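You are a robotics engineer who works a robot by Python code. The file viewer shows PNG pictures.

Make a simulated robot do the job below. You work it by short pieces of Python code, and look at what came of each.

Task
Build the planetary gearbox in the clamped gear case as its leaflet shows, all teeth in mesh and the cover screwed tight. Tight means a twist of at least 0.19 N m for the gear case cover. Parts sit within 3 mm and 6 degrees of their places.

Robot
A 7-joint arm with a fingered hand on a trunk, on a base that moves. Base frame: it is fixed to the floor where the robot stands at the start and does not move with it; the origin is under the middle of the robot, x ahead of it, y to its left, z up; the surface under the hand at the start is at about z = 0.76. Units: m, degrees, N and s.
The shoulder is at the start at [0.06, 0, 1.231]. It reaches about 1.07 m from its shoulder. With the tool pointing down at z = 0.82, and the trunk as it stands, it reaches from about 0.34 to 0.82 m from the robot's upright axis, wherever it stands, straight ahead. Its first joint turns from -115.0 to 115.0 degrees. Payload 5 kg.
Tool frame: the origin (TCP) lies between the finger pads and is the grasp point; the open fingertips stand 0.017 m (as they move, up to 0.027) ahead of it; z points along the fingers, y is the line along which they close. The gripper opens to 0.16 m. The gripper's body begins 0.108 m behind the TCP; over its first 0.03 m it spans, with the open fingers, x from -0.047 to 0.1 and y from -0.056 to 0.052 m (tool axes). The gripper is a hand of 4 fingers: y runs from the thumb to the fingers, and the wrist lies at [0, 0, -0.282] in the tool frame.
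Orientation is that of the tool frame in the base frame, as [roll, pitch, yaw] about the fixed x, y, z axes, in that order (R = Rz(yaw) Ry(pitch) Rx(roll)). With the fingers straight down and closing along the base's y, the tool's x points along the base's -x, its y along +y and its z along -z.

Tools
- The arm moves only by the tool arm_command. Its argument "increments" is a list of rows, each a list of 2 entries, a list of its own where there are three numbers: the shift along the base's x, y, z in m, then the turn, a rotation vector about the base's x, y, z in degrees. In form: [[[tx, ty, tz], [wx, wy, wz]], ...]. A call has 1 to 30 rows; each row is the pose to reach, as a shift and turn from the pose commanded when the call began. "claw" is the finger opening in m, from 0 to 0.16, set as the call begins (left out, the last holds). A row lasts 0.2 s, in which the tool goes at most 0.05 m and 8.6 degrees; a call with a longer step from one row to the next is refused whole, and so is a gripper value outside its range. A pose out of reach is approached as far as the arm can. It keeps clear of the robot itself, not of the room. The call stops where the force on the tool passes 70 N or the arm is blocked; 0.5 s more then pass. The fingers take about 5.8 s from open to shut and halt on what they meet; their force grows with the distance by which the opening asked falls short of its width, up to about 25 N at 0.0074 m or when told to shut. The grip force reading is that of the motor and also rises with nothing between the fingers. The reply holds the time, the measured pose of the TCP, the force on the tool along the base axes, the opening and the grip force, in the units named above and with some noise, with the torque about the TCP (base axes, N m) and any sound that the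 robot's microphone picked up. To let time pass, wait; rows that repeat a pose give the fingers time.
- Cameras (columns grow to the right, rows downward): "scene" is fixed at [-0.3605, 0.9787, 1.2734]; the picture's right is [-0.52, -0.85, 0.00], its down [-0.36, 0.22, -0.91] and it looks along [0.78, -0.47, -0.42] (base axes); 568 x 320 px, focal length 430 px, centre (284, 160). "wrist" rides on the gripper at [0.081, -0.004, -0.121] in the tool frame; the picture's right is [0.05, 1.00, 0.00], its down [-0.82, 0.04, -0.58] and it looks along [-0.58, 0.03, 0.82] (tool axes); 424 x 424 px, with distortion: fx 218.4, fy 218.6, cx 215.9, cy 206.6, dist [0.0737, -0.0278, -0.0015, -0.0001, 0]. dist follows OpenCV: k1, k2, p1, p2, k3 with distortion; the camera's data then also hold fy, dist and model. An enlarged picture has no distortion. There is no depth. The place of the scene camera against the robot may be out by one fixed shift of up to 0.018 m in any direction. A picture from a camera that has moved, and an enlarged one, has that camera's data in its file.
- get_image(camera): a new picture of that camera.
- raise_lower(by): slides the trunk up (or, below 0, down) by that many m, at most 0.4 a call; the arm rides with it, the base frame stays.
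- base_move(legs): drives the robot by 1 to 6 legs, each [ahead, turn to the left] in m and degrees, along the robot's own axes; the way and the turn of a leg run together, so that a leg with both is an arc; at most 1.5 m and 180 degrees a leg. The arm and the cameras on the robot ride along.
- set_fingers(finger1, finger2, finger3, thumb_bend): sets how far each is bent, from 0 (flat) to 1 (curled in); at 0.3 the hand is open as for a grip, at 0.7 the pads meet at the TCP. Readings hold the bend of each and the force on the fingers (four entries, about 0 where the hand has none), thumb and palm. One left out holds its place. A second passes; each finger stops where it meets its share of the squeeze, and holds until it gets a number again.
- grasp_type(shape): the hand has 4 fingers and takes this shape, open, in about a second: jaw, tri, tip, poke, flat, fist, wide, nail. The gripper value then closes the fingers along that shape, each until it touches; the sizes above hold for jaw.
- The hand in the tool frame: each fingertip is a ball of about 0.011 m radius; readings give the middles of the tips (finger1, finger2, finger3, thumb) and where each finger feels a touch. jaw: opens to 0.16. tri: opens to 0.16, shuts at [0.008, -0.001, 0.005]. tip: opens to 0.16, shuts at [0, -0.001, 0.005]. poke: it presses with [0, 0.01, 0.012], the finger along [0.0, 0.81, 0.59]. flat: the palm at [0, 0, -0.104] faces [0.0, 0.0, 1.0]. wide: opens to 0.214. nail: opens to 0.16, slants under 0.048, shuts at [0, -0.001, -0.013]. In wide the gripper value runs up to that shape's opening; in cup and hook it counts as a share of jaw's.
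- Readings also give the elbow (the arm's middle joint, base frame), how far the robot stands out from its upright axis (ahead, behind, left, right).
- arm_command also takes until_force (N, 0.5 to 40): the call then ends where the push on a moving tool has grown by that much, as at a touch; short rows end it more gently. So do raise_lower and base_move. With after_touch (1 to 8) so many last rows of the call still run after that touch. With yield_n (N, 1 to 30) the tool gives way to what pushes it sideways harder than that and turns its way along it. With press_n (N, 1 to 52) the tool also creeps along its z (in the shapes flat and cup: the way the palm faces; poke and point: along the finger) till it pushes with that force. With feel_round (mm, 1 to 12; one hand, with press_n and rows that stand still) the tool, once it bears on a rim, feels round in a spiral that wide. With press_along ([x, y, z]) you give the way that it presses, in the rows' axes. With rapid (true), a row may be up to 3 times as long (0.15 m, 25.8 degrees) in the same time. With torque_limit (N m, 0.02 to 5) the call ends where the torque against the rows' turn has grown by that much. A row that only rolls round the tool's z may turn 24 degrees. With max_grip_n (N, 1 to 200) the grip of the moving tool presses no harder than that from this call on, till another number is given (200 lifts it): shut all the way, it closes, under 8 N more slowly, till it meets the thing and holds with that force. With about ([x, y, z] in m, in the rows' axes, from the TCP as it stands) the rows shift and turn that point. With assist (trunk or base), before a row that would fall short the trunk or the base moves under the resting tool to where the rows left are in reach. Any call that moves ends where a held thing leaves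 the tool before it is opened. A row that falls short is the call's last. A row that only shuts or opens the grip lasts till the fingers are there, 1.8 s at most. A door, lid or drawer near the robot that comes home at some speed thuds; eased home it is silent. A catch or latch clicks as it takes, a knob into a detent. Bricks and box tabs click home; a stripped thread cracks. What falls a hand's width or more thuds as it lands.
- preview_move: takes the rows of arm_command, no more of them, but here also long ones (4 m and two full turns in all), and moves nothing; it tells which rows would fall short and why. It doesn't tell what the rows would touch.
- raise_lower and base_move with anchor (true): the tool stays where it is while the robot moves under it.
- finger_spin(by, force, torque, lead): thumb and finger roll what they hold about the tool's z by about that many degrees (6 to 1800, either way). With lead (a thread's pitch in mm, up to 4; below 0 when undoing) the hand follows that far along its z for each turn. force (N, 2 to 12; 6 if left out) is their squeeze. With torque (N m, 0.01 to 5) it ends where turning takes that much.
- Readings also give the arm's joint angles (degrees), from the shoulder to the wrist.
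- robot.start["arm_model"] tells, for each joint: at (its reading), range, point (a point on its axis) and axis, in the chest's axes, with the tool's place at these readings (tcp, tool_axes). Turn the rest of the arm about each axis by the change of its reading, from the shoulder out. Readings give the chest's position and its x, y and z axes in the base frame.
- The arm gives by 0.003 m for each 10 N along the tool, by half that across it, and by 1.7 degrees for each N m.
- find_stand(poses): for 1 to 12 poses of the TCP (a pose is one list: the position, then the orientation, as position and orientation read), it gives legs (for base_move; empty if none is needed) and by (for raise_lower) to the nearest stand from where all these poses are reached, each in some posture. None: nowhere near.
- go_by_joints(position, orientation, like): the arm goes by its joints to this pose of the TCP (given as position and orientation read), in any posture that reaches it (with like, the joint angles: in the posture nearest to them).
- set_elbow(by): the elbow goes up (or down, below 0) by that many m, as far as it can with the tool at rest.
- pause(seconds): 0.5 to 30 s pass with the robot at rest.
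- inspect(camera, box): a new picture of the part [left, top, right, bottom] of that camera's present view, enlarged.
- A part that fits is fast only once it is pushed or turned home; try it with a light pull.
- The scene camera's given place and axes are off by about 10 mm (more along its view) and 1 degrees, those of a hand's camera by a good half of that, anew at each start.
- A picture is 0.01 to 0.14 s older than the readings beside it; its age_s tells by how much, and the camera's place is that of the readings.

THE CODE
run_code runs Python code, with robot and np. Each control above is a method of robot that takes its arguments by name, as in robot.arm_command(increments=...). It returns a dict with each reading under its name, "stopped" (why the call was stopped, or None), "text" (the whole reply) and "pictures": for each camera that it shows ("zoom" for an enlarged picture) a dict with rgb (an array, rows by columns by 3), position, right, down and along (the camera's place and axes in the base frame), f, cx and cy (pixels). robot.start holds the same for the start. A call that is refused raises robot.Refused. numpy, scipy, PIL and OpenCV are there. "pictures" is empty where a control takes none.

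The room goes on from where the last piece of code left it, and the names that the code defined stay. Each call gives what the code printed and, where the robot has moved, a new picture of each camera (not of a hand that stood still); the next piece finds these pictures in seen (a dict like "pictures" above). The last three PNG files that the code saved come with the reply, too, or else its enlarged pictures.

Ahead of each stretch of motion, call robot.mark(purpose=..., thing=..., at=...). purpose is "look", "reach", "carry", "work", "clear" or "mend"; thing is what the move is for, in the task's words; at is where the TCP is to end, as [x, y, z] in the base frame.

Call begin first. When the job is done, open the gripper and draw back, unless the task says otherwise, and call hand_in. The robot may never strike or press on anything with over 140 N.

Request:
begin()

```text
The code runs in /workdir/runs/start0.
t: 0.0
position: [0.5067, -0.156, 1.0678]
orientation: [-179.9, 0.1, 179.9]
ft_force: [-0.1, -0.1, 0.6]
moment: [0.02, -0.01, -0.01]
grip_width: 0.1601
finger_force: 0.1
shape: jaw
bend: [0.3, 0.3, 0.3, 0.3]
finger forces: [0.0, 0.1, 0.0, 0.1, 0.0, 0.0]
fingertips: [[0.0302, 0.0902, 0.0069], [-0.0002, 0.0903, 0.0069], [-0.0301, 0.0894, 0.0079], [0.0, -0.0916, 0.0039]]
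joint angles: [-0.8, 19.2, -23.1, 114.9, -4.8, 55.7, -132.8]
elbow: [0.2215, -0.0134, 1.584]
trunk travel left (down, up): [-0.84, 0.15]
robot x, y, heading: [-0.0005, -0.0052, 0.0]
stands out: [0.571, 0.302, 0.345, 0.345]
chest position: [0.001, -0.0003, 1.2308]
chest axes: [[1.0, 0.0, 0.0], [0.0, 1.0, 0.0], [0.0, 0.0, 1.0]]
at 0 s; pictures: scene, wrist
```

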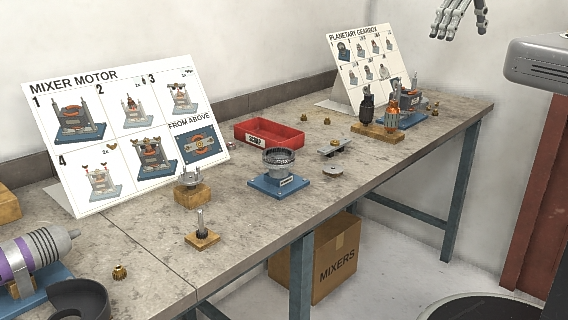

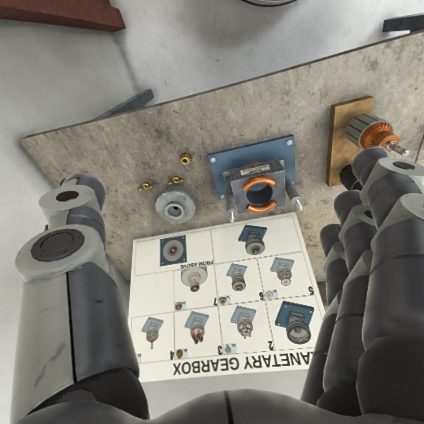

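```python
from PIL import Image
import cv2
def save(p,name,rot=False,scale=1):
    im=Image.fromarray(p['rgb'] if isinstance(p,dict) else p)
    if rot: im=im.rotate(180)
    if scale!=1: im=im.resize((int(im.width*scale),int(im.height*scale)),Image.LANCZOS)
    im.save(name)
print(robot.start.keys())
print(robot.start['arm_model'])
for k,p in robot.start['pictures'].items():
    print(k,{a:b for a,b in p.items() if a!='rgb'})
r=robot.inspect(camera='wrist',box=[120,200,330,400])
print(r['text'],r['pictures']['zoom']['rgb'].shape)
save(r['pictures']['zoom'],'a.png',rot=True,scale=2)
r=robot.inspect(camera='scene',box=[160,100,370,260])
save(r['pictures']['zoom'],'b.png',scale=2)
r=robot.inspect(camera='scene',box=[300,10,460,160])
save(r['pictures']['zoom'],'c.png',scale=2)
```

```text
dict_keys(['stopped', 'text', 't', 'position', 'orientation', 'ft_force', 'moment', 'grip_width', 'finger_force', 'shape', 'bend', 'finger forces', 'fingertips', 'joint angles', 'elbow', 'trunk travel left (down, up)', 'robot x, y, heading', 'stands out', 'chest position', 'chest axes', 'pictures', 'arm_model'])
{'at': [-0.75, 19.15, -23.14, 114.95, -4.77, 55.73, -132.82], 'range': [[-112.0, 112.0], [-18.0, 155.0], [-147.0, 147.0], [2.0, 147.0], [-164.0, 164.0], [-164.0, 164.0], [-172.0, 172.0]], 'point': [[0.0599, 0.0, -0.0999], [0.0599, 0.0, 0.0001], [0.098, 0.0005, 0.1097], [0.2214, -0.0135, 0.3536], [0.33, -0.0634, 0.2979], [0.5048, -0.1564, 0.1183], [0.5048, -0.1564, 0.0483]], 'axis': [[0.0, 0.0, -1.0], [-0.0131, 0.9999, 0.0], [0.328, 0.0043, 0.9447], [0.3591, 0.9244, -0.1289], [0.6539, -0.3477, -0.672], [0.589, 0.6351, -0.4998], [0.0006, -0.0001, -1.0]], 'slides': [False, False, False, False, False, False, False], 'tcp': [0.505, -0.1564, -0.1635], 'tool_axes': [[-1.0, 0.0001, -0.0006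], [0.0001, 1.0, -0.0001], [0.0006, -0.0001, -1.0]]}
scene {'position': array([-0.3605,  0.9787,  1.2734]), 'right': array([-0.5188, -0.8549,  0.    ]), 'down': array([-0.3566,  0.2164, -0.9089]), 'along': array([ 0.777 , -0.4716, -0.4171]), 'f': 430.2, 'cx': 284.0, 'cy': 160.0, 'age_s': 0.082}
wrist {'position': array([ 0.4245, -0.1607,  1.188 ]), 'right': array([-0.0529,  0.9986,  0.001 ]), 'down': array([0.8153, 0.0427, 0.5775]), 'along': array([ 0.5768,  0.0313, -0.8164]), 'f': 218.4, 'cx': 215.9, 'cy': 206.6, 'fy': 218.6, 'dist': array([ 0.0737, -0.0278, -0.0015, -0.0001,  0.    ]), 'model': 'radial', 'age_s': 0.05}
2.05 times; it has an f, cx and cy of its own (424, 424, 3)
at 0 s; pictures: a.png, b.png, c.png
```

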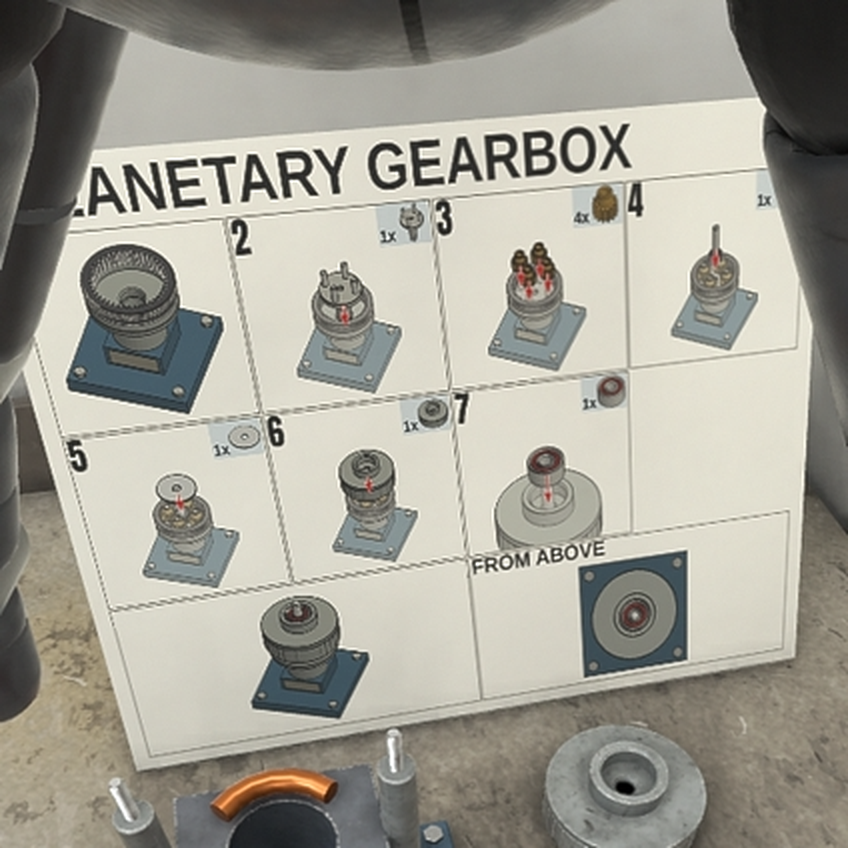

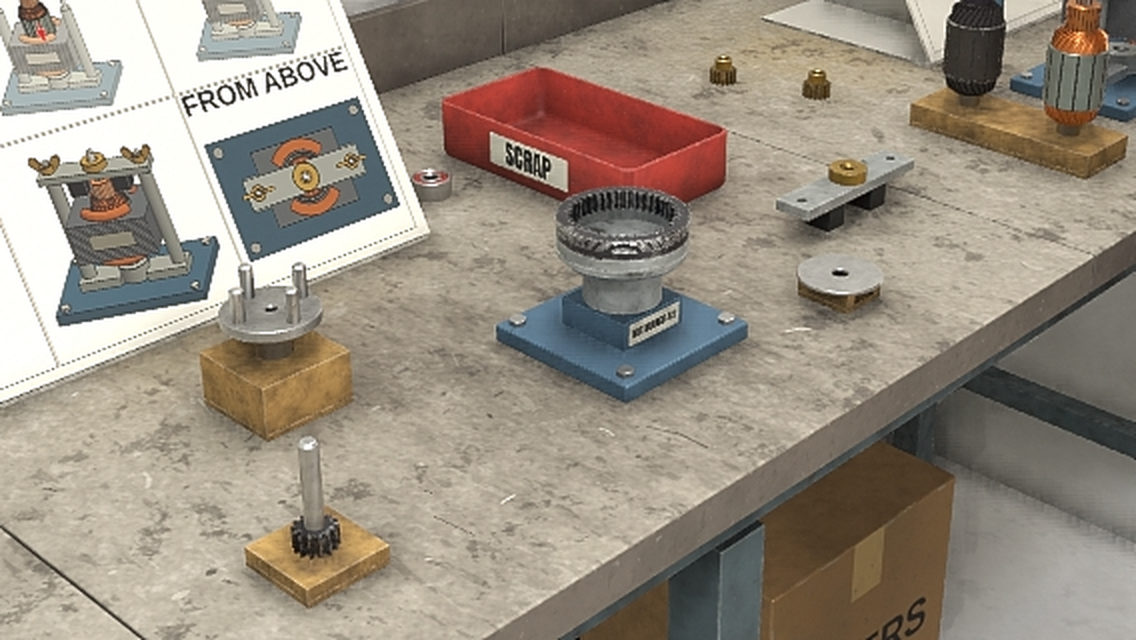

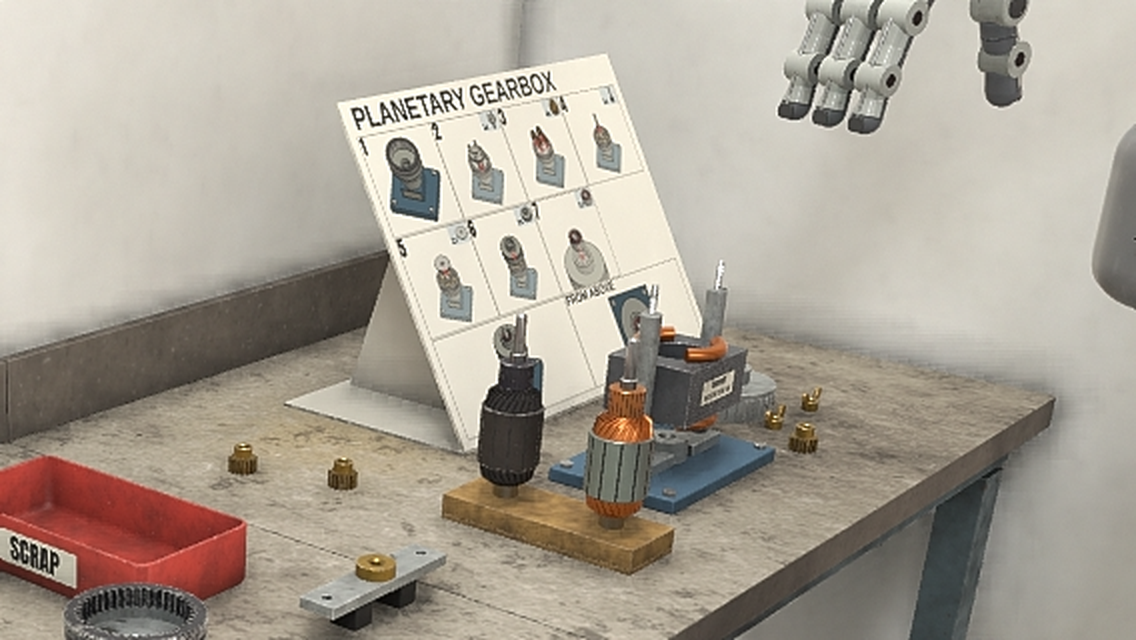

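```python
def zoom(cam,box):
    return robot.inspect(camera=cam,box=[int(b) for b in box])['pictures']['zoom']
def tile(ims,name,cols=3,rot=False,scale=1):
    ims=[(i['rgb'] if isinstance(i,dict) else i) for i in ims]
    if rot: ims=[i[::-1,::-1] for i in ims]
    h=max(i.shape[0] for i in ims); w=max(i.shape[1] for i in ims)
    rows=(len(ims)+cols-1)//cols
    o=np.zeros((rows*h,cols*w,3),np.uint8)
    for k,i in enumerate(ims):
        o[(k//cols)*h:(k//cols)*h+i.shape[0],(k%cols)*w:(k%cols)*w+i.shape[1]]=i
    save(o,name,scale=scale)
cs=[(295,325),(241,328),(194,330),(148,333),(280,275),(233,280),(192,284),(253,240),(173,250)]
ims=[zoom('wrist',[x-35,y-35,x+35,y+35]) for x,y in cs]
tile(ims[:4],'a.png',cols=2,rot=True,scale=1.5)
tile(ims[4:],'b.png',cols=3,rot=True,scale=1.3)
ims=[zoom('scene',b) for b in ([70,240,170,296],[0,170,140,320],[200,110,300,166],[280,100,380,156])]
tile(ims,'c.png',cols=2,scale=1.3)
```

```text
at 0 s; pictures: a.png, b.png, c.png
```

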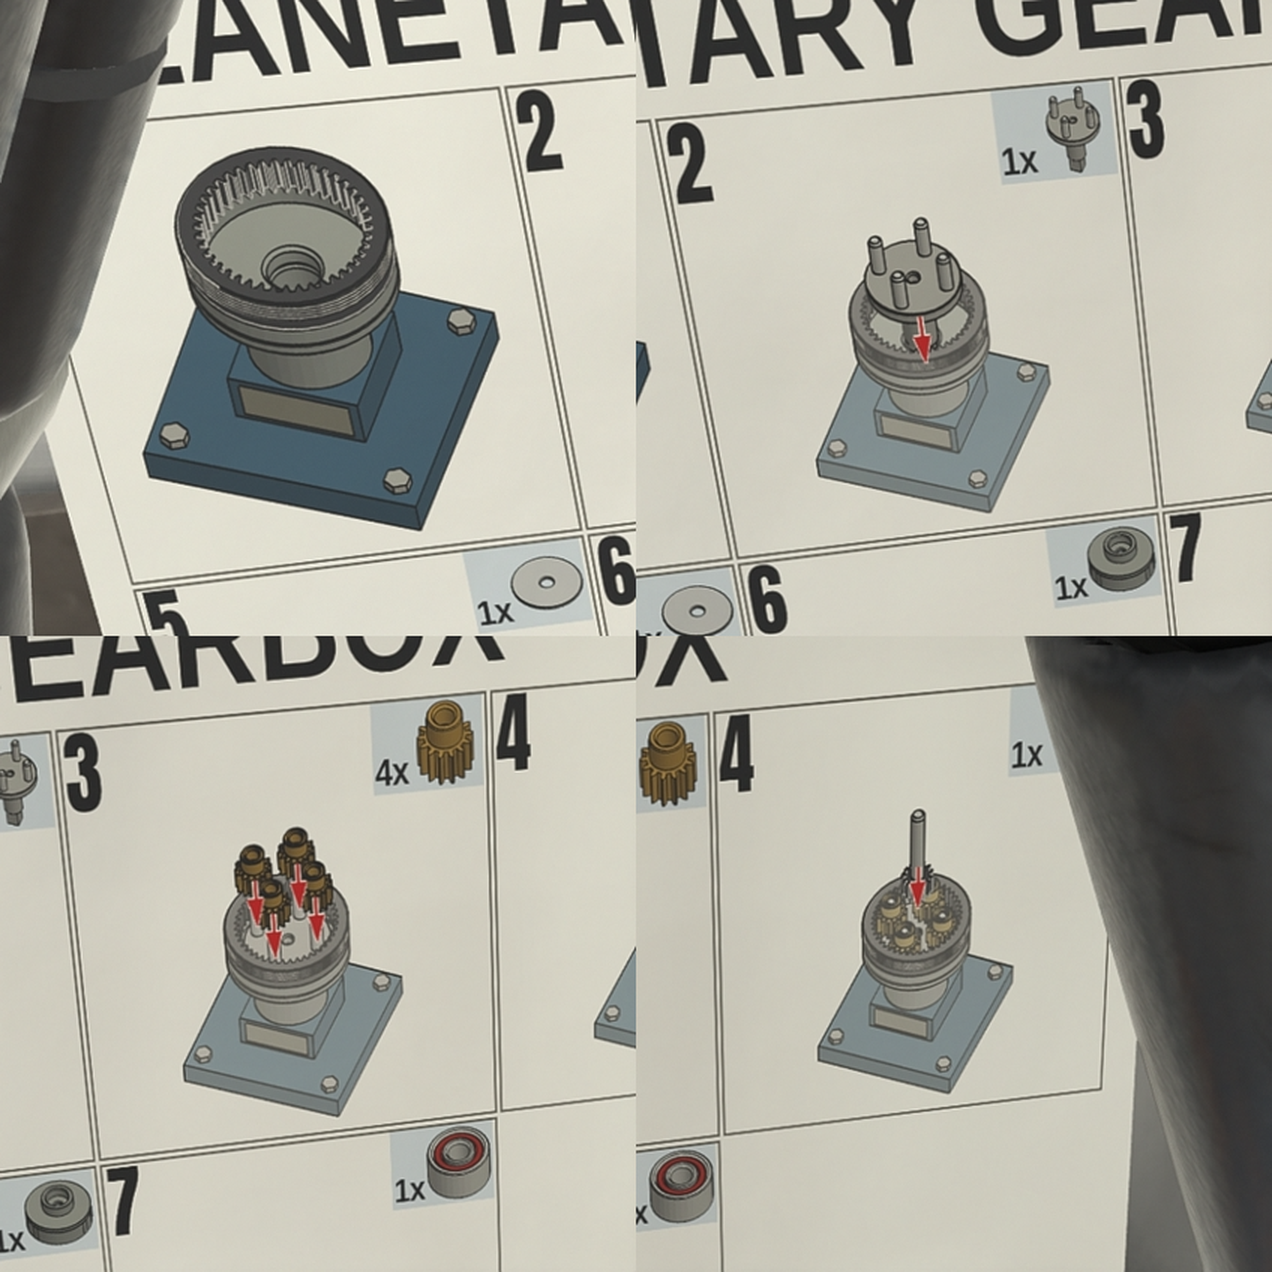

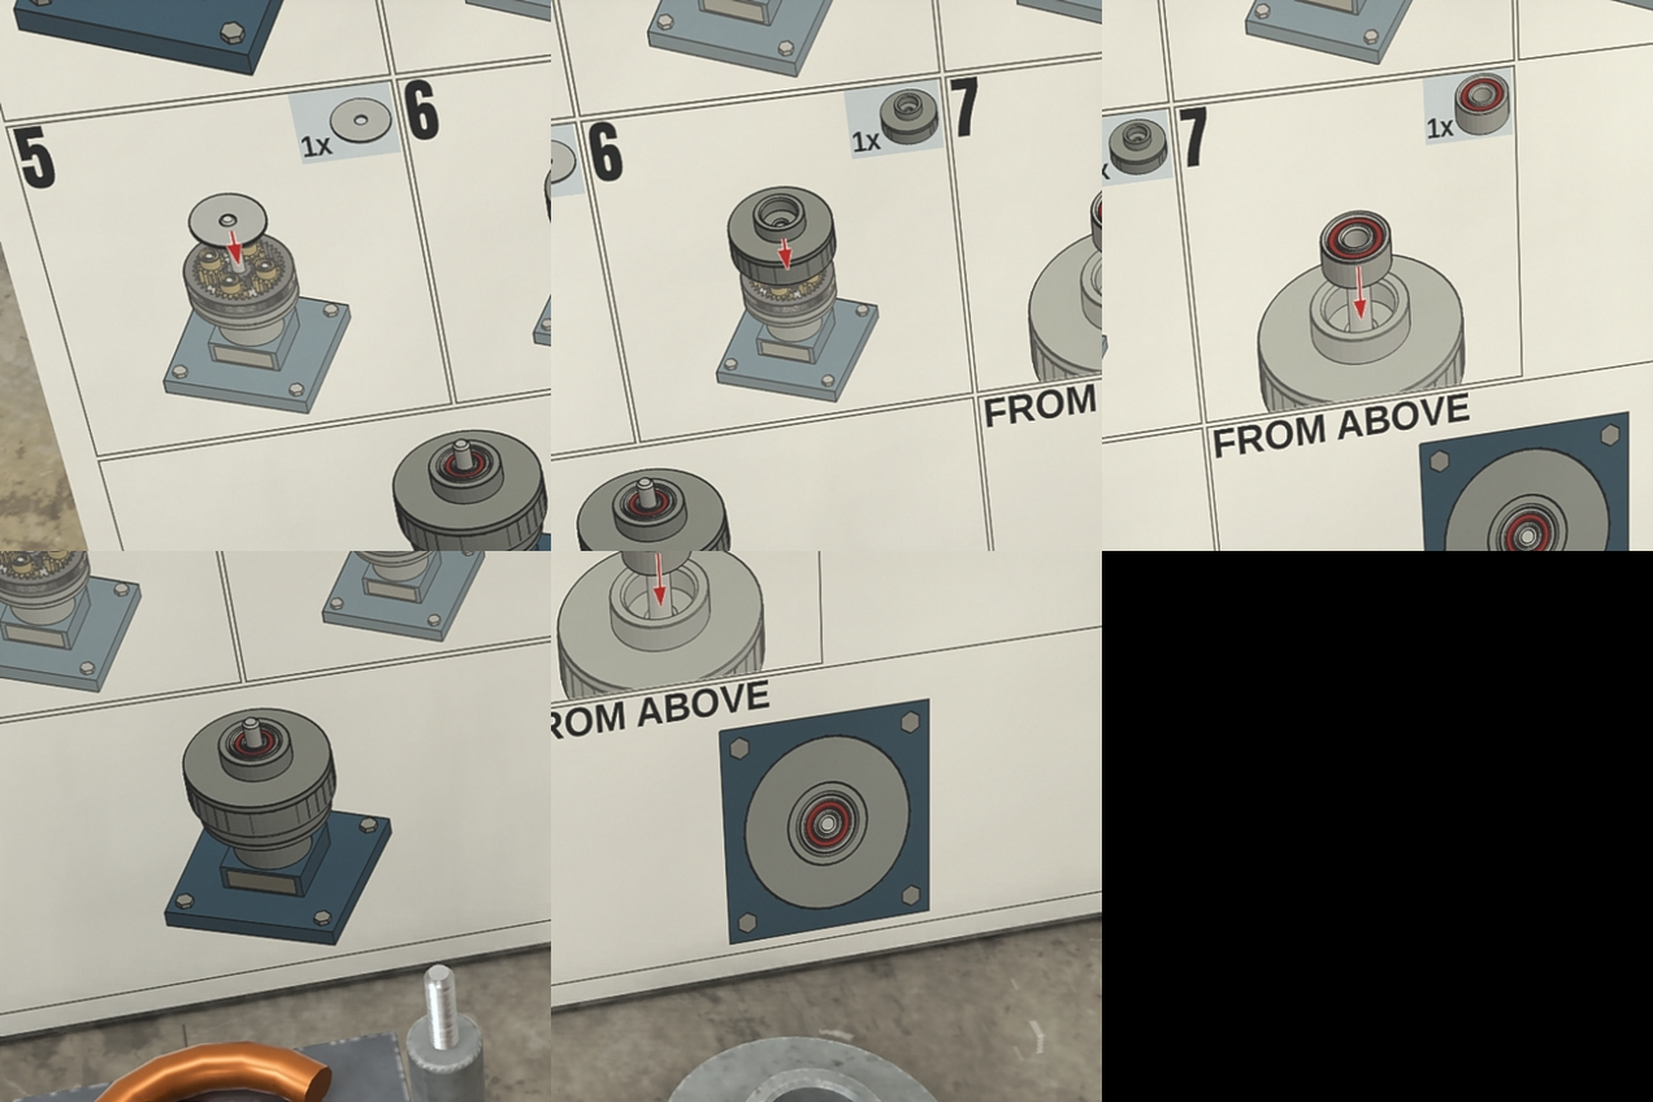

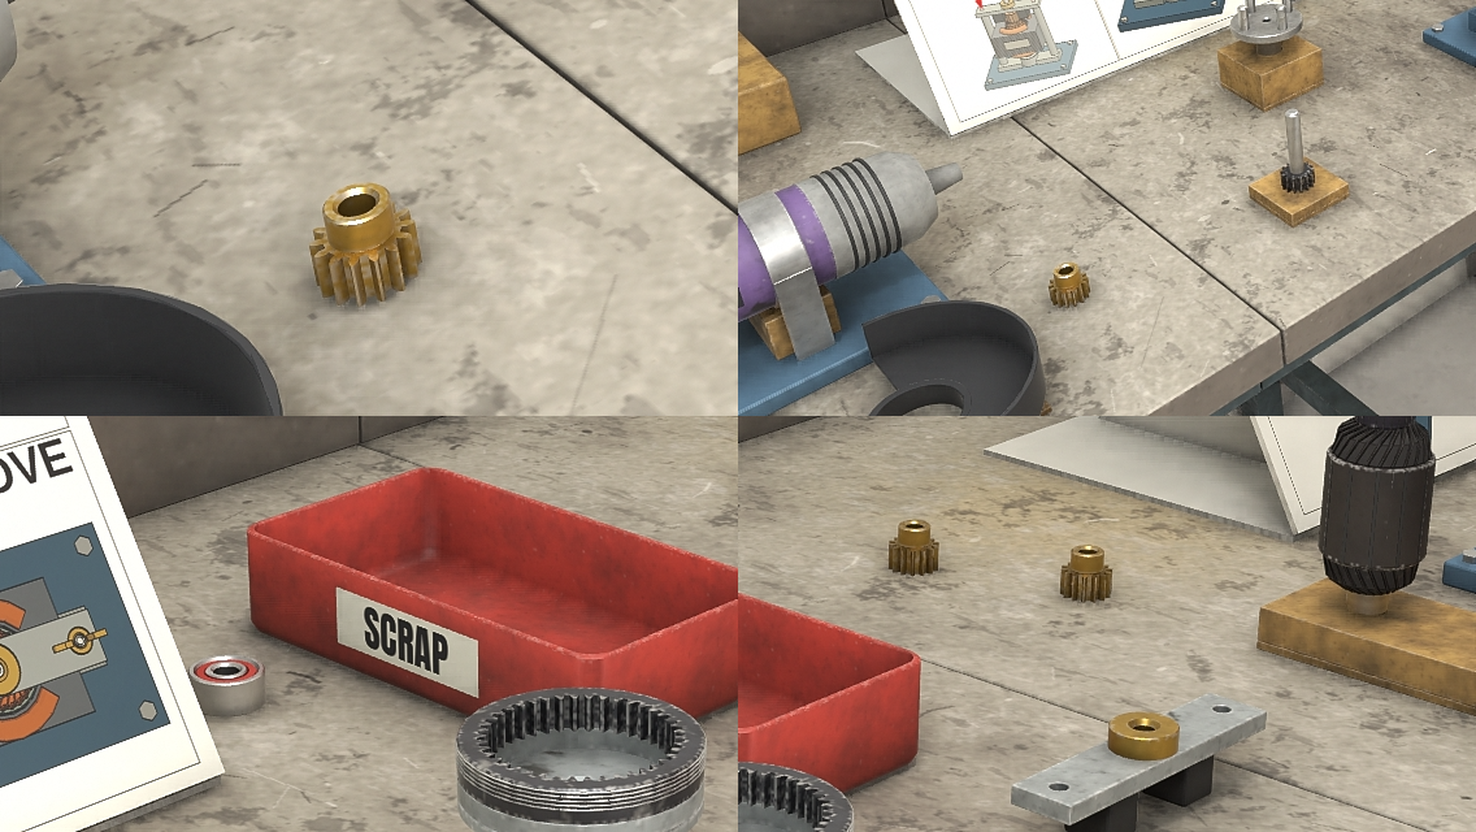

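```python
from scipy.spatial.transform import Rotation as Rot
np.set_printoptions(precision=4,suppress=True,linewidth=150)
def ray(p,u,v):
    if p.get('dist') is not None and np.any(p['dist']):
        K=np.array([[p['f'],0,p['cx']],[0,p.get('fy',p['f']),p['cy']],[0,0,1]])
        x,y=cv2.undistortPoints(np.array([[[u,v]]],float),K,np.array(p['dist']))[0,0]
    else:
        x=(u-p['cx'])/p['f']; y=(v-p['cy'])/p.get('fy',p['f'])
    d=x*np.array(p['right'])+y*np.array(p['down'])+np.array(p['along'])
    return np.array(p['position']),d/np.linalg.norm(d)
def onz(p,u,v,z):
    o,d=ray(p,u,v); return o+d*(z-o[2])/d[2]
def proj(p,X):
    X=np.atleast_2d(X)-p['position']
    c=np.stack([X@p['right'],X@p['down'],X@p['along']],1)
    if p.get('dist') is not None and np.any(p['dist']):
        K=np.array([[p['f'],0,p['cx']],[0,p.get('fy',p['f']),p['cy']],[0,0,1]])
        return cv2.projectPoints(c,np.zeros(3),np.zeros(3),K,np.array(p['dist']))[0][:,0]
    return np.stack([p['cx']+p['f']*c[:,0]/c[:,2],p['cy']+p.get('fy',p['f'])*c[:,1]/c[:,2]],1)
S=robot.start['pictures']['scene']; W0=robot.start['pictures']['wrist']
for n,(u,v,z) in dict(p1=(120,276,.76),p2=(303,120,.76),p3=(327,124,.76),p4=(435,115,.76),sun=(202,240,.765),carr=(192,198,.77),case=(278,186,.765),washer=(333,174,.76),bear=(230,147,.76),edge1=(195,303,.76),edge2=(494,104,.76),leafM1=(77,219,.76),leafM2=(230,159,.76)).items():
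    print(n,onz(S,u,v,z))
for n,(u,v,z) in dict(p4=(186,159,.765),cover=(175,205,.77),corner=(20,138,.76),edge=(420,34,.76)).items():
    print('w',n,onz(W0,u,v,z))
Z0={}
Z0['cover']=zoom('wrist',[140,172,210,242]); Z0['p4']=zoom('wrist',[150,125,220,195])
print({a:b for a,b in Z0['p4'].items() if a!='rgb'})
tile([Z0['cover'],Z0['p4']],'a.png',cols=2,rot=False,scale=2)
Z0['case']=zoom('scene',[230,143,325,197]);Z0['carr']=zoom('scene',[145,158,240,212]);Z0['sun']=zoom('scene',[155,202,250,256]);Z0['washer']=zoom('scene',[285,145,380,199])
print({a:b for a,b in Z0['case'].items() if a!='rgb'},Z0['case']['rgb'].shape)
tile([Z0[k] for k in ('case','carr','sun','washer')],'b.png',cols=2,scale=1.5)
```

```text
p1 [0.3207 0.911  0.76  ]
p2 [0.8547 0.1614 0.76  ]
p3 [0.776  0.1129 0.76  ]
p4 [ 0.6474 -0.2876  0.76  ]
sun [0.3417 0.7459 0.765 ]
carr [0.5063 0.7058 0.77  ]
case [0.4609 0.4977 0.765 ]
washer [0.4513 0.3328 0.76  ]
bear [0.7633 0.4901 0.76  ]
edge1 [0.1861 0.8197 0.76  ]
edge2 [ 0.6192 -0.5971  0.76  ]
leafM1 [0.5661 0.9497 0.76  ]
leafM2 [0.6824 0.5274 0.76  ]
w p4 [ 0.6076 -0.2119  0.765 ]
w cover [ 0.7203 -0.2399  0.77  ]
w corner [ 0.5879 -0.5238  0.76  ]
w edge [0.3966 0.1436 0.76  ]
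{'position': array([ 0.4245, -0.1607,  1.188 ]), 'right': array([-0.0529,  0.9986,  0.001 ]), 'down': array([0.8153, 0.0427, 0.5775]), 'along': array([ 0.5768,  0.0313, -0.8164]), 'f': 1331.5, 'cx': 398.9, 'cy': 492.8, 'age_s': 0.05}
{'position': array([-0.3605,  0.9787,  1.2734]), 'right': array([-0.5188, -0.8549,  0.    ]), 'down': array([-0.3566,  0.2164, -0.9089]), 'along': array([ 0.777 , -0.4716, -0.4171]), 'f': 2549.5, 'cx': 322.5, 'cy': 100.7, 'age_s': 0.082} (320, 568, 3)
at 0 s; pictures: a.png, b.png
```

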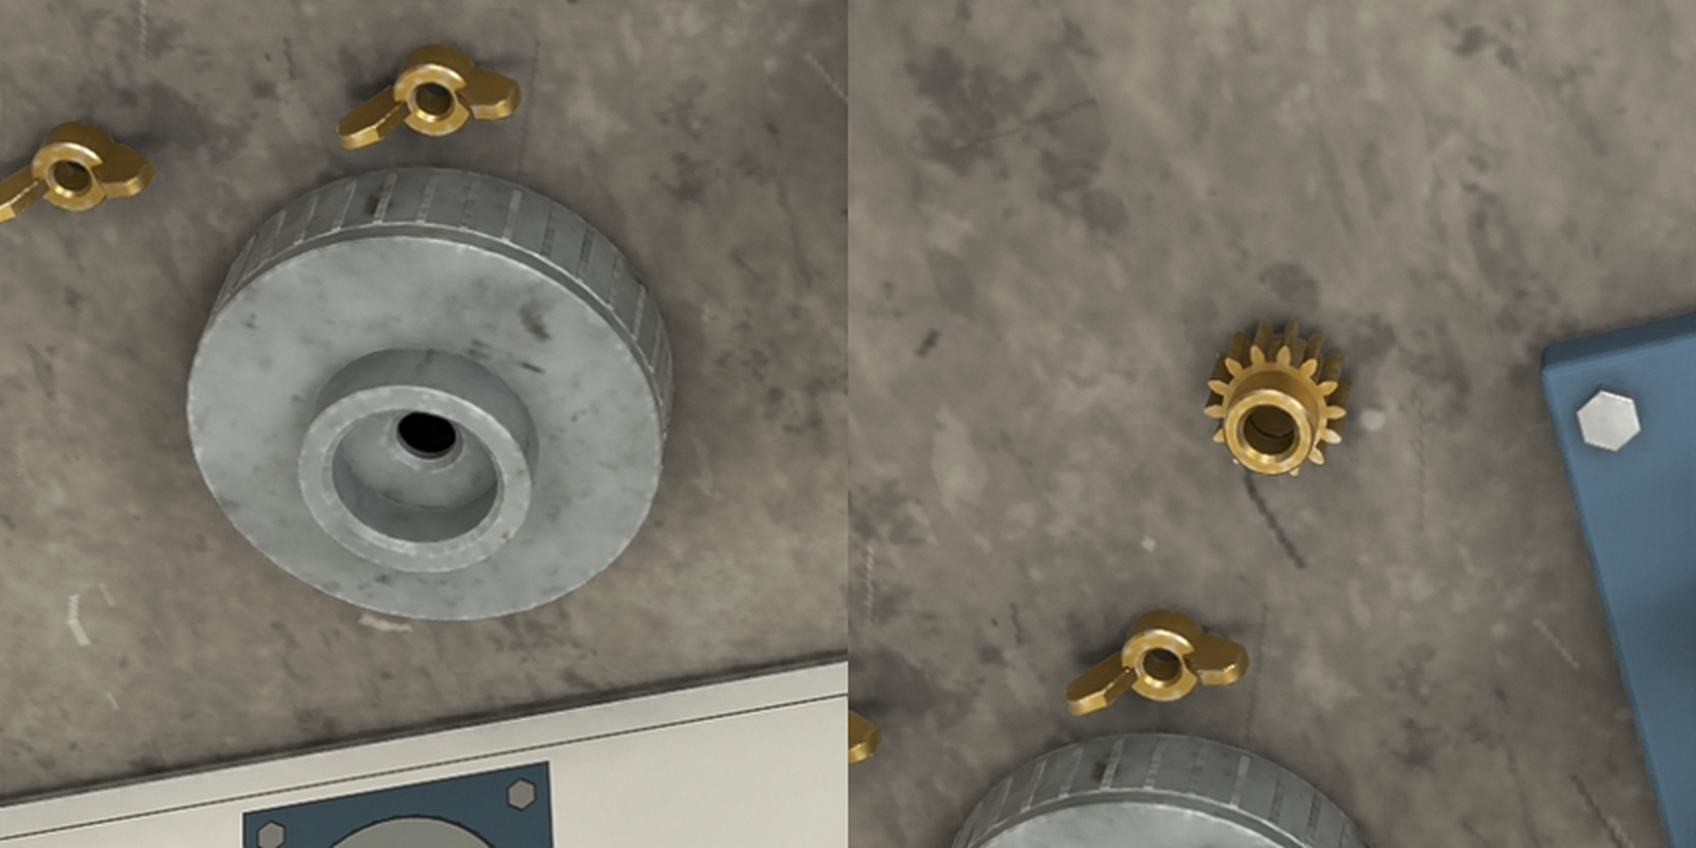

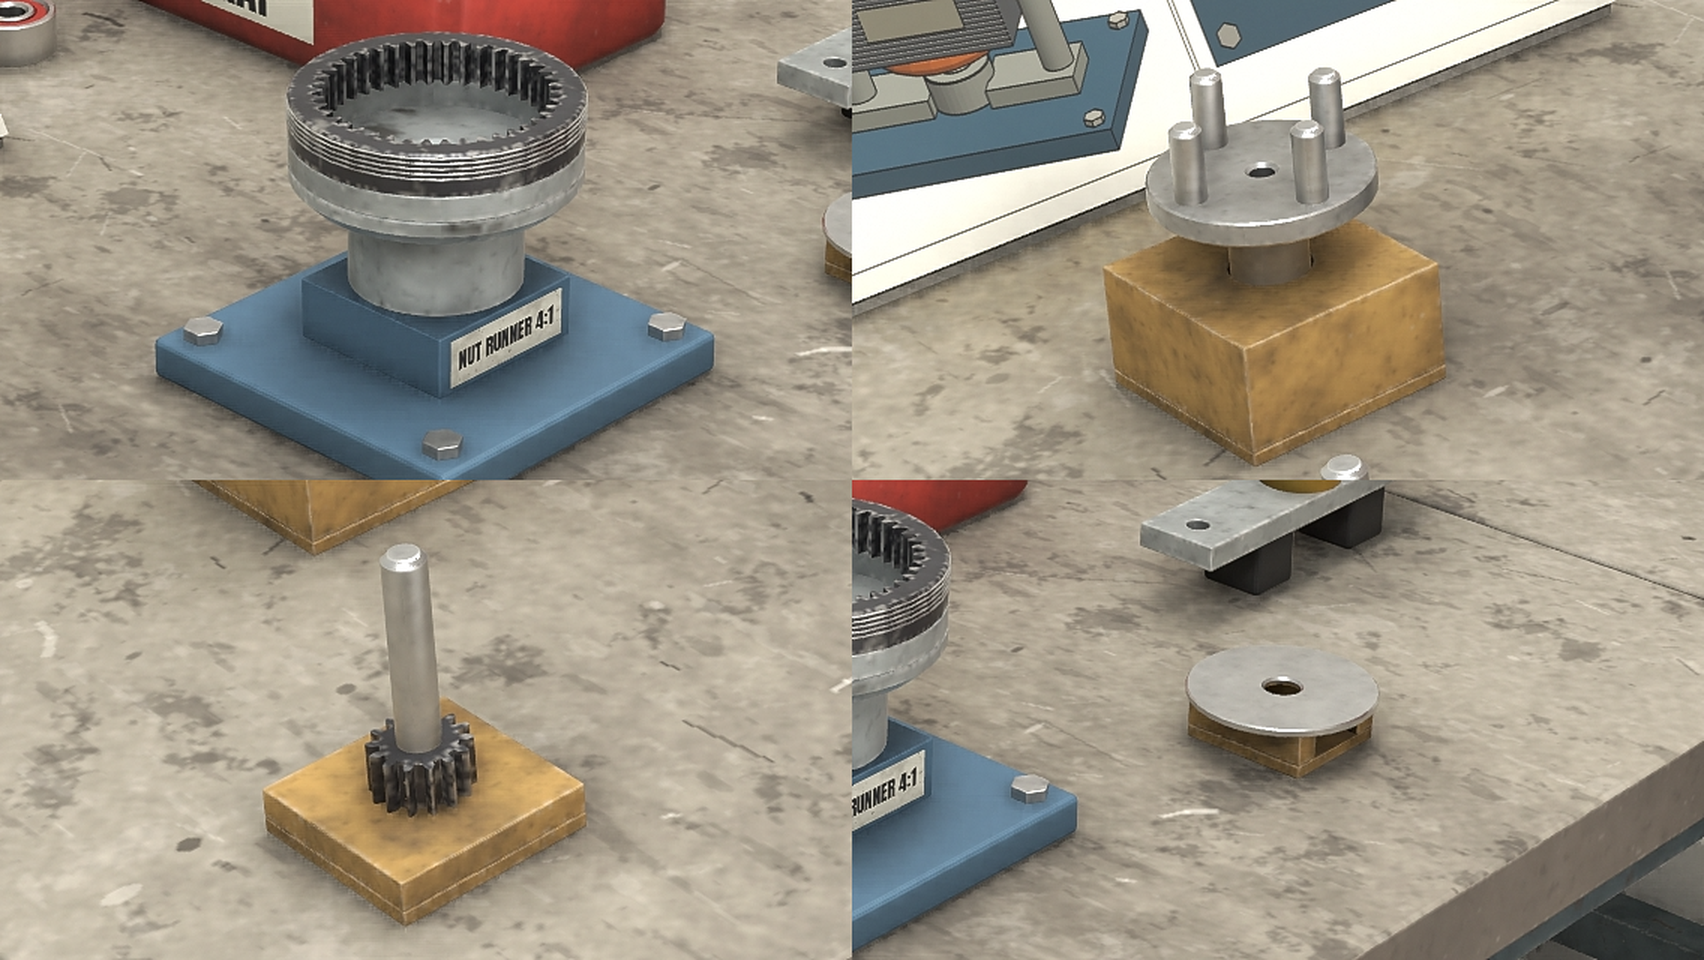

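```python
Z0['hand']=zoom('scene',[412,0,507,54])
save(Z0['hand'],'a.png',scale=2)
save(zoom('scene',[240,130,568,320]),'b.png',scale=2)
save(zoom('wrist',[0,0,424,200]),'c.png',scale=2)
st=robot.start
def Rof(o): return Rot.from_euler('xyz',o,degrees=True)
tips=np.array(st['position'])+Rof(st['orientation']).apply(st['fingertips'])
print(tips,proj(Z0['hand'],tips)*2)
```

```text
[[ 0.4767 -0.0658  1.0607]
 [ 0.5071 -0.0657  1.0607]
 [ 0.537  -0.0667  1.0598]
 [ 0.5065 -0.2476  1.0641]] [[386.3455 525.0757]
 [286.4683 506.6399]
 [194.0518 492.9006]
 [766.7274 433.1579]]
at 0 s; pictures: a.png, b.png, c.png
```

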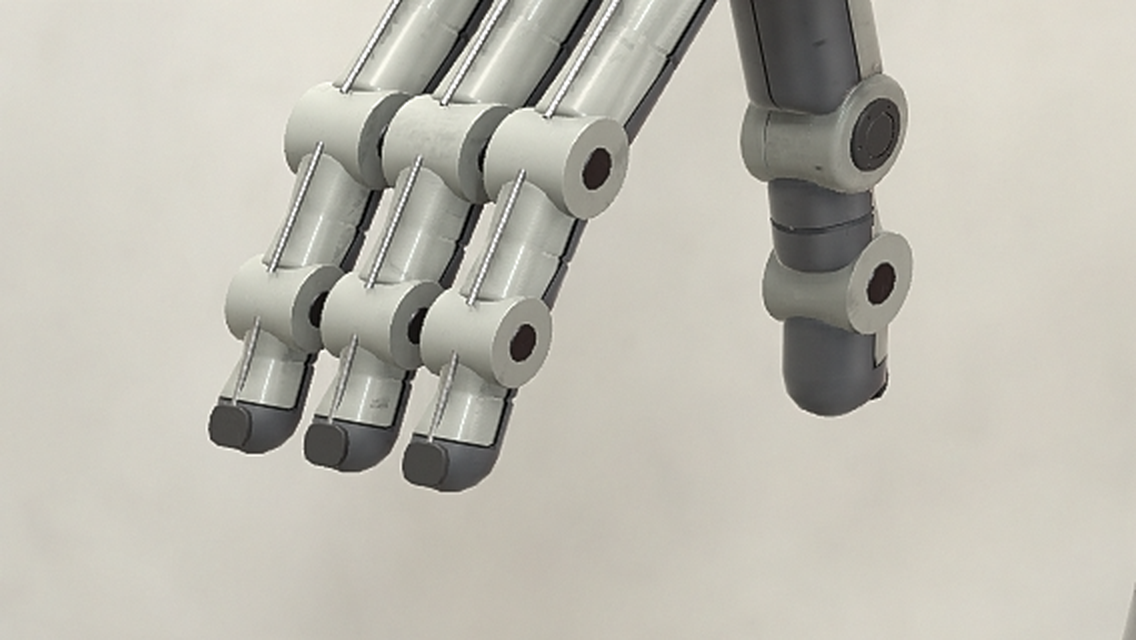

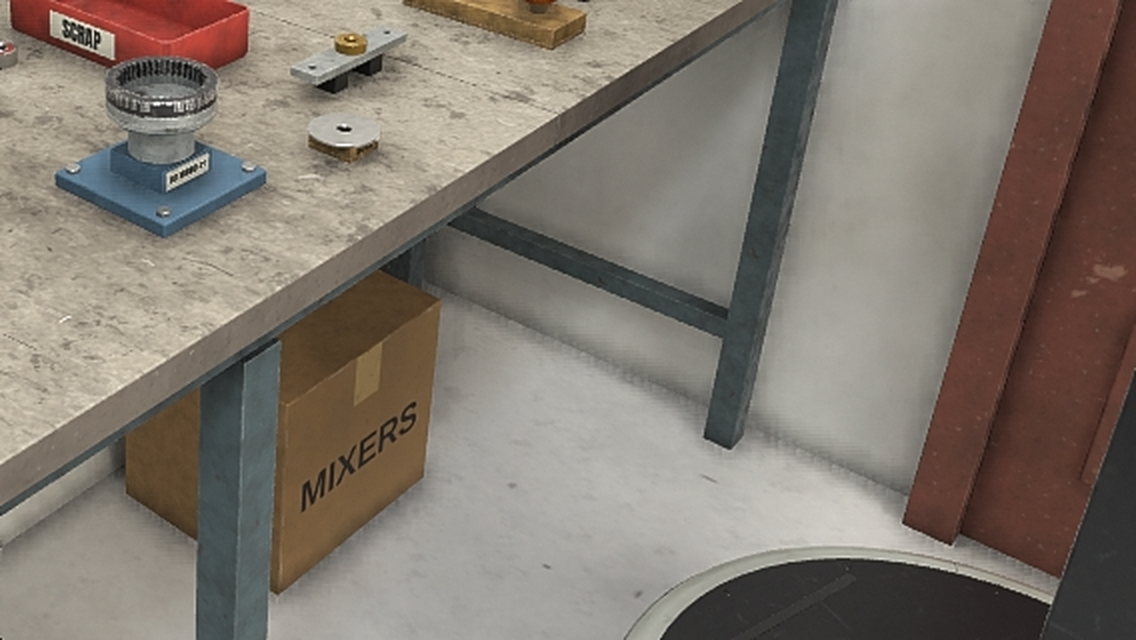

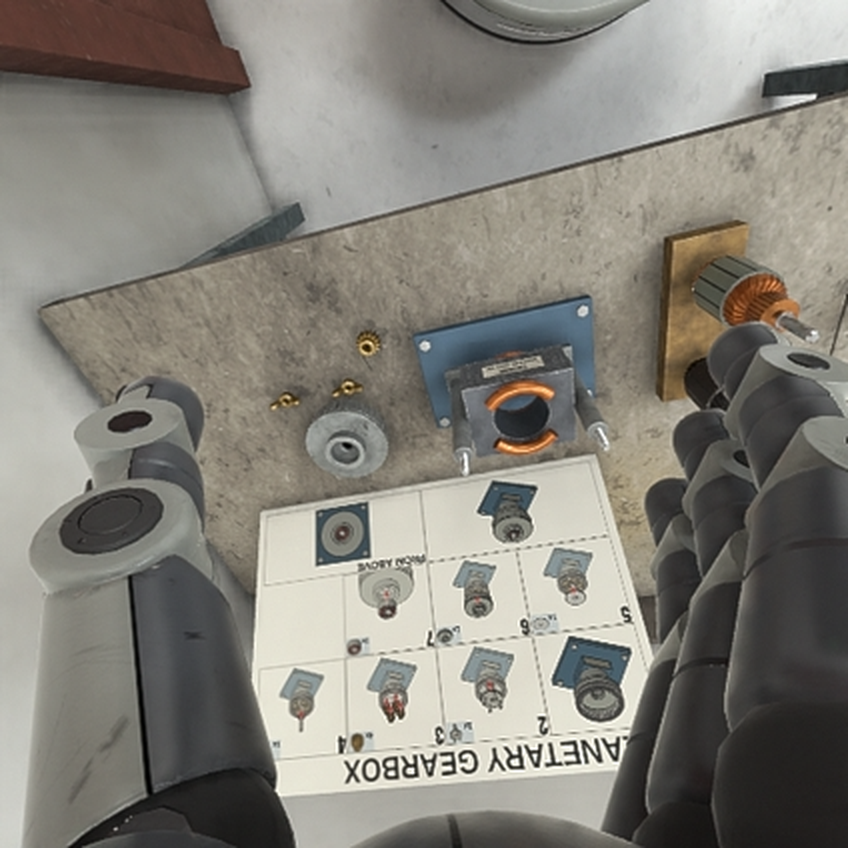

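```python
from PIL import ImageDraw
def grid(p,scale=2,step=50,box=None):
    im=Image.fromarray(p['rgb'])
    x0,y0=0,0
    if box is not None:
        im=im.crop(box); x0,y0=box[:2]
    w,h=im.size
    im=im.resize((int(w*scale),int(h*scale)),Image.BICUBIC)
    return np.array(im)
Z0['s_p4']=zoom('scene',[402,70,497,124])
Z0['s_leaf']=zoom('scene',[310,10,450,89])
Z0['w_motor']=zoom('wrist',[200,130,320,250])
Z0['w_corner']=zoom('wrist',[0,100,70,170])
Z0['w_rotor']=zoom('wrist',[350,110,420,180])
tile([Z0['s_p4'],Z0['s_leaf']],'a.png',cols=1,scale=2)
tile([Z0['w_motor'],Z0['w_corner'],Z0['w_rotor']],'b.png',cols=3,scale=1)
```

```text
at 0 s; pictures: a.png, b.png
```

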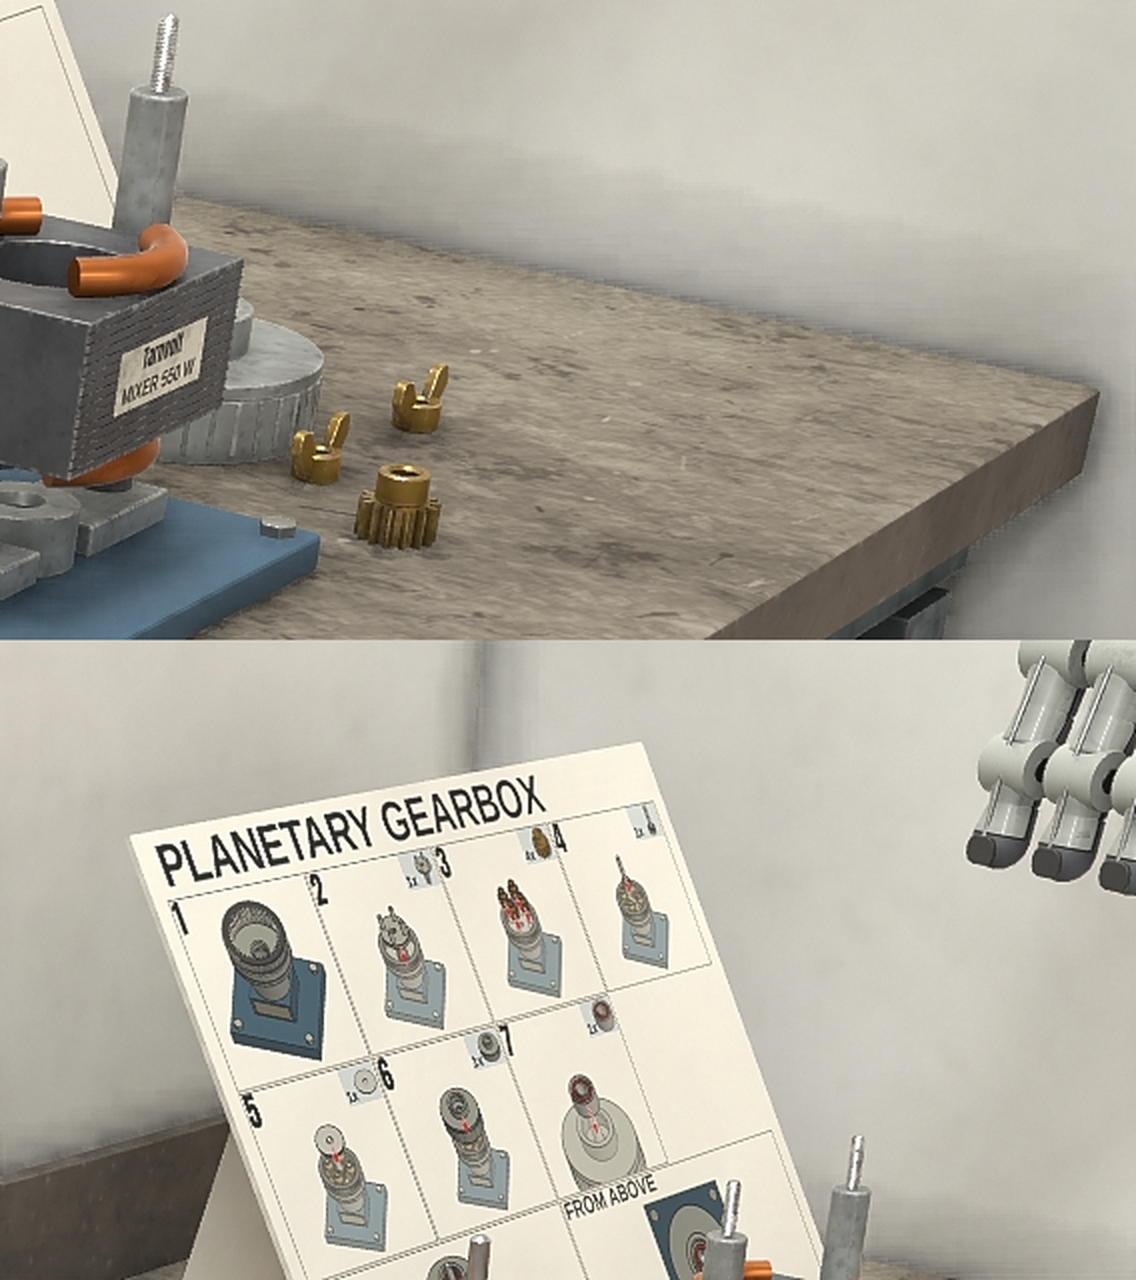

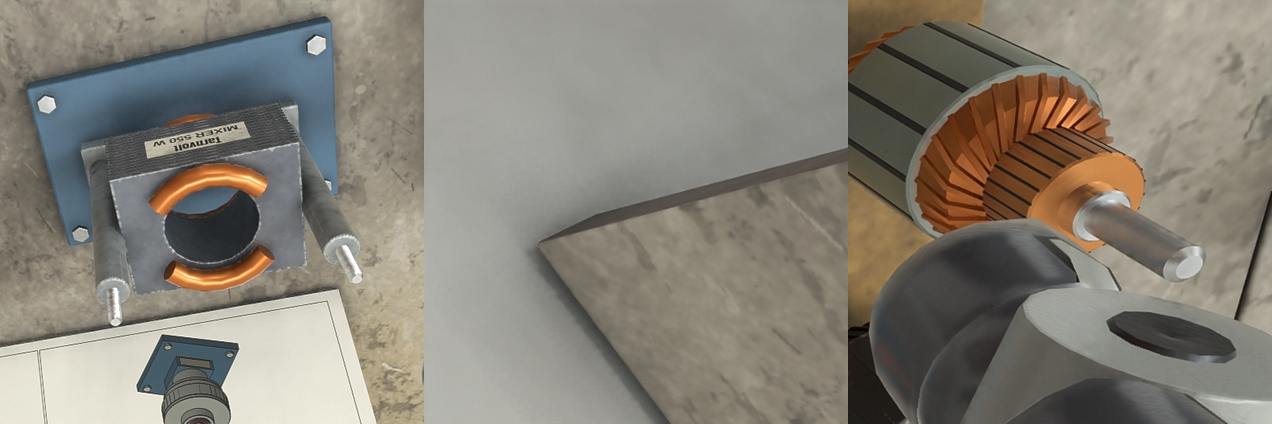

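```python
from scipy.optimize import least_squares
CAL={'scene':np.zeros(6),'wrist':np.zeros(6)}
def camtype(p): return 'scene' if np.linalg.norm(p['position']-S['position'])<0.05 else 'wrist'
def cor(p,cal=None):
    d=(cal or CAL)[camtype(p)]
    R=np.stack([p['right'],p['down'],p['along']],1)
    q=dict(p); q['position']=p['position']+R@d[:3]
    R2=R@Rot.from_rotvec(d[3:]).as_matrix()
    q['right'],q['down'],q['along']=R2.T
    return q
OBS=[]  # name,pic,u,v,sigma
KNOWN={}
def ob(n,p,u,v,s=1.0,sig=1.0): OBS.append((n,{k:x for k,x in p.items() if k!='rgb'},u/s,v/s,sig))
for i,(u,v) in enumerate([(455,447),(356,428),(258,410),(830,372)]):
    ob('tip%d'%i,Z0['hand'],u,v,2,2); KNOWN['tip%d'%i]=(tips[i],np.array([.001]*3))
ob('p4',Z0['s_p4'],404,470,2); ob('p4',Z0['p4'],1268-848,432,2)
ob('mb1',Z0['s_p4'],279,522,2); ob('mb1',Z0['p4'],1609-848,421,2)
ob('corner',Z0['s_p4'],1100,392,2); ob('corner',Z0['w_corner'],538-424,243)
ob('post1',Z0['s_p4'],170,15,2); ob('post1',Z0['w_motor'],116,322)
ob('post2',Z0['s_leaf'],734,1181-640,2); ob('post2',Z0['w_motor'],357,279)
KNOWN['corner']=(np.array([.59,-.52,.76]),np.array([1,1,.005]))
PTS={}
def tri(obs,cal=None):
    A=np.zeros((3,3));b=np.zeros(3)
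    for p,u,v in obs:
        o,d=ray(cor(p,cal),u,v);M=np.eye(3)-np.outer(d,d);A+=M;b+=M@o
    return np.linalg.lstsq(A,b,rcond=None)[0]
def BA(verbose=True):
    names=sorted(set(o[0] for o in OBS))
    names=[n for n in names if n in KNOWN or sum(o[0]==n for o in OBS)>1]
    X0=[KNOWN[n][0] if n in KNOWN else tri([o[1:4] for o in OBS if o[0]==n]) for n in names]
    use=[o for o in OBS if o[0] in names]
    def res(x):
        cal={'scene':x[:6],'wrist':x[6:12]};X=x[12:].reshape(-1,3)
        r=[x[:3]/.015,x[3:6]/.017,x[6:9]/.005,x[9:12]/.01]
        for n,p,u,v,s in use: r.append((proj(cor(p,cal),X[names.index(n)])[0]-[u,v])/s)
        for n,(P,s) in KNOWN.items():
            if n in names: r.append((X[names.index(n)]-P)/s)
        return np.concatenate(r)
    s=least_squares(res,np.r_[CAL['scene'],CAL['wrist'],np.ravel(X0)],x_scale=.001)
    CAL['scene']=s.x[:6];CAL['wrist']=s.x[6:12]
    sd=np.sqrt(np.diag(np.linalg.inv(s.jac.T@s.jac)))
    for i,n in enumerate(names): PTS[n]=s.x[12+3*i:15+3*i]
    print('scene',s.x[:6],sd[:6]);print('wrist',s.x[6:12],sd[6:12],'cost',s.cost)
    if verbose:
        rr=s.fun[12:12+2*len(use)].reshape(-1,2)
        for i,n in enumerate(names): print(n,PTS[n],sd[12+3*i:15+3*i],'maxres %.1f'%max(np.abs(rr[k]).max() for k,o in enumerate(use) if o[0]==n))
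BA()
Sc=cor(S)
for n,(u,v,z) in dict(p1=(120,276,.76),p2=(303,120,.76),p3=(327,124,.76),p4=(435,115,.76),sun=(202,240,.765),carr=(192,198,.77),case=(278,186,.765),washer=(333,174,.76),bear=(230,147,.76),edge1=(195,303,.76),edge2=(494,104,.76),leafM1=(77,219,.76),leafM2=(230,159,.76),leg=(310,236,.70),box1=(319,306,0),box2=(363,271,0),leg2=(451,263,0)).items():
    print(n,onz(Sc,u,v,z))
```

```text
scene [-0.0092  0.0104 -0.0035 -0.0118 -0.0013 -0.0143] [0.0081 0.0098 0.0116 0.0079 0.0067 0.0078]
wrist [-0.0012 -0.0004 -0.0005 -0.0001 -0.0082 -0.0026] [0.0046 0.0031 0.0037 0.0082 0.007  0.0076] cost 3.7910075124909595
corner [ 0.5908 -0.5347  0.762 ] [0.0056 0.0086 0.0037] maxres 0.2
mb1 [ 0.6013 -0.1621  0.7769] [0.0044 0.0051 0.0028] maxres 0.4
p4 [ 0.6038 -0.2174  0.7828] [0.0044 0.0054 0.0028] maxres 0.7
post1 [ 0.6384 -0.1274  0.9225] [0.0039 0.0046 0.0022] maxres 0.0
post2 [ 0.6097 -0.0284  0.9222] [0.004  0.0043 0.0023] maxres 0.1
tip0 [ 0.4765 -0.0659  1.0609] [0.0009 0.0009 0.0008] maxres 0.2
tip1 [ 0.5068 -0.066   1.0609] [0.0009 0.0009 0.0008] maxres 0.4
tip2 [ 0.5373 -0.0665  1.0604] [0.0009 0.0009 0.0008] maxres 0.6
tip3 [ 0.5067 -0.2473  1.0631] [0.0009 0.001  0.0009] maxres 0.9
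p1 [0.2867 0.9275 0.76  ]
p2 [0.7944 0.2167 0.76  ]
p3 [0.7228 0.1676 0.76  ]
p4 [ 0.6097 -0.2255  0.76  ]
sun [0.3084 0.7685 0.765 ]
carr [0.4631 0.7323 0.77  ]
case [0.4238 0.5307 0.765 ]
washer [0.4172 0.3706 0.76  ]
bear [0.7051 0.5296 0.76  ]
edge1 [0.1603 0.8378 0.76  ]
edge2 [ 0.588  -0.5293  0.76  ]
leafM1 [0.5158 0.9667 0.76  ]
leafM2 [0.6298 0.5637 0.76  ]
leg [0.2897 0.5251 0.7   ]
box1 [0.6815 0.1854 0.    ]
box2 [ 0.7576 -0.1075  0.    ]
leg2 [ 0.5978 -0.496   0.    ]
at 0 s; pictures: none, as the robot has not moved
```

```python
def ori(psi): return [180,0,(psi+360)%360-180]
poses={'p1':([.287,.9275,.785],70),'p2':([.794,.217,.785],0),'p3':([.723,.168,.785],0),'p4':([.604,-.217,.785],-60),'sun':([.308,.7685,.83],60),'carr':([.463,.732,.84],50),'case':([.424,.531,.86],45),'case2':([.424,.531,.98],45),'washer':([.417,.37,.78],30),'bear':([.705,.53,.78],20),'cover':([.715,-.245,.79],-60)}
r=robot.find_stand(poses=[list(p)+ori(a) for p,a in poses.values()])
print(r)
# base outline
for uv in [(628,638),(700,575),(850,545),(1000,560),(1060,578)]:
    u=240+uv[0]/1136*328; v=130+uv[1]/640*190
    print([onz(Sc,u,v,z) for z in (.2,.3,.4)])
print([onz(cor(W0),270,22,z) for z in (0,.05,.1)])
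save(zoom('scene',[420,0,568,320]),'a.png',scale=2)
```

```text
{'stopped': None, 'text': 'legs: [[0.0, 71.6], [0.2372, 0.0], [0.0, -86.6]]\nby: -0.1', 'legs': [[0.0, 71.6], [0.2372, 0.0], [0.0, -86.6]], 'by': -0.1, 'pictures': {}}
[array([0.2999, 0.0575, 0.2   ]), array([0.2377, 0.1451, 0.3   ]), array([0.1756, 0.2327, 0.4   ])]
[array([ 0.3239, -0.0692,  0.2   ]), array([0.2595, 0.0302, 0.3   ]), array([0.1951, 0.1297, 0.4   ])]
[array([ 0.2766, -0.2379,  0.2   ]), array([ 0.2167, -0.1226,  0.3   ]), array([ 0.1567, -0.0073,  0.4   ])]
[array([ 0.1857, -0.3508,  0.2   ]), array([ 0.1343, -0.2249,  0.3   ]), array([ 0.0829, -0.099 ,  0.4   ])]
[array([ 0.14  , -0.3782,  0.2   ]), array([ 0.0929, -0.2497,  0.3   ]), array([ 0.0457, -0.1213,  0.4   ])]
[array([0.336 , 0.0451, 0.    ]), array([0.3397, 0.0364, 0.05  ]), array([0.3434, 0.0277, 0.1   ])]
at 0 s; pictures: scene, wrist, a.png
```

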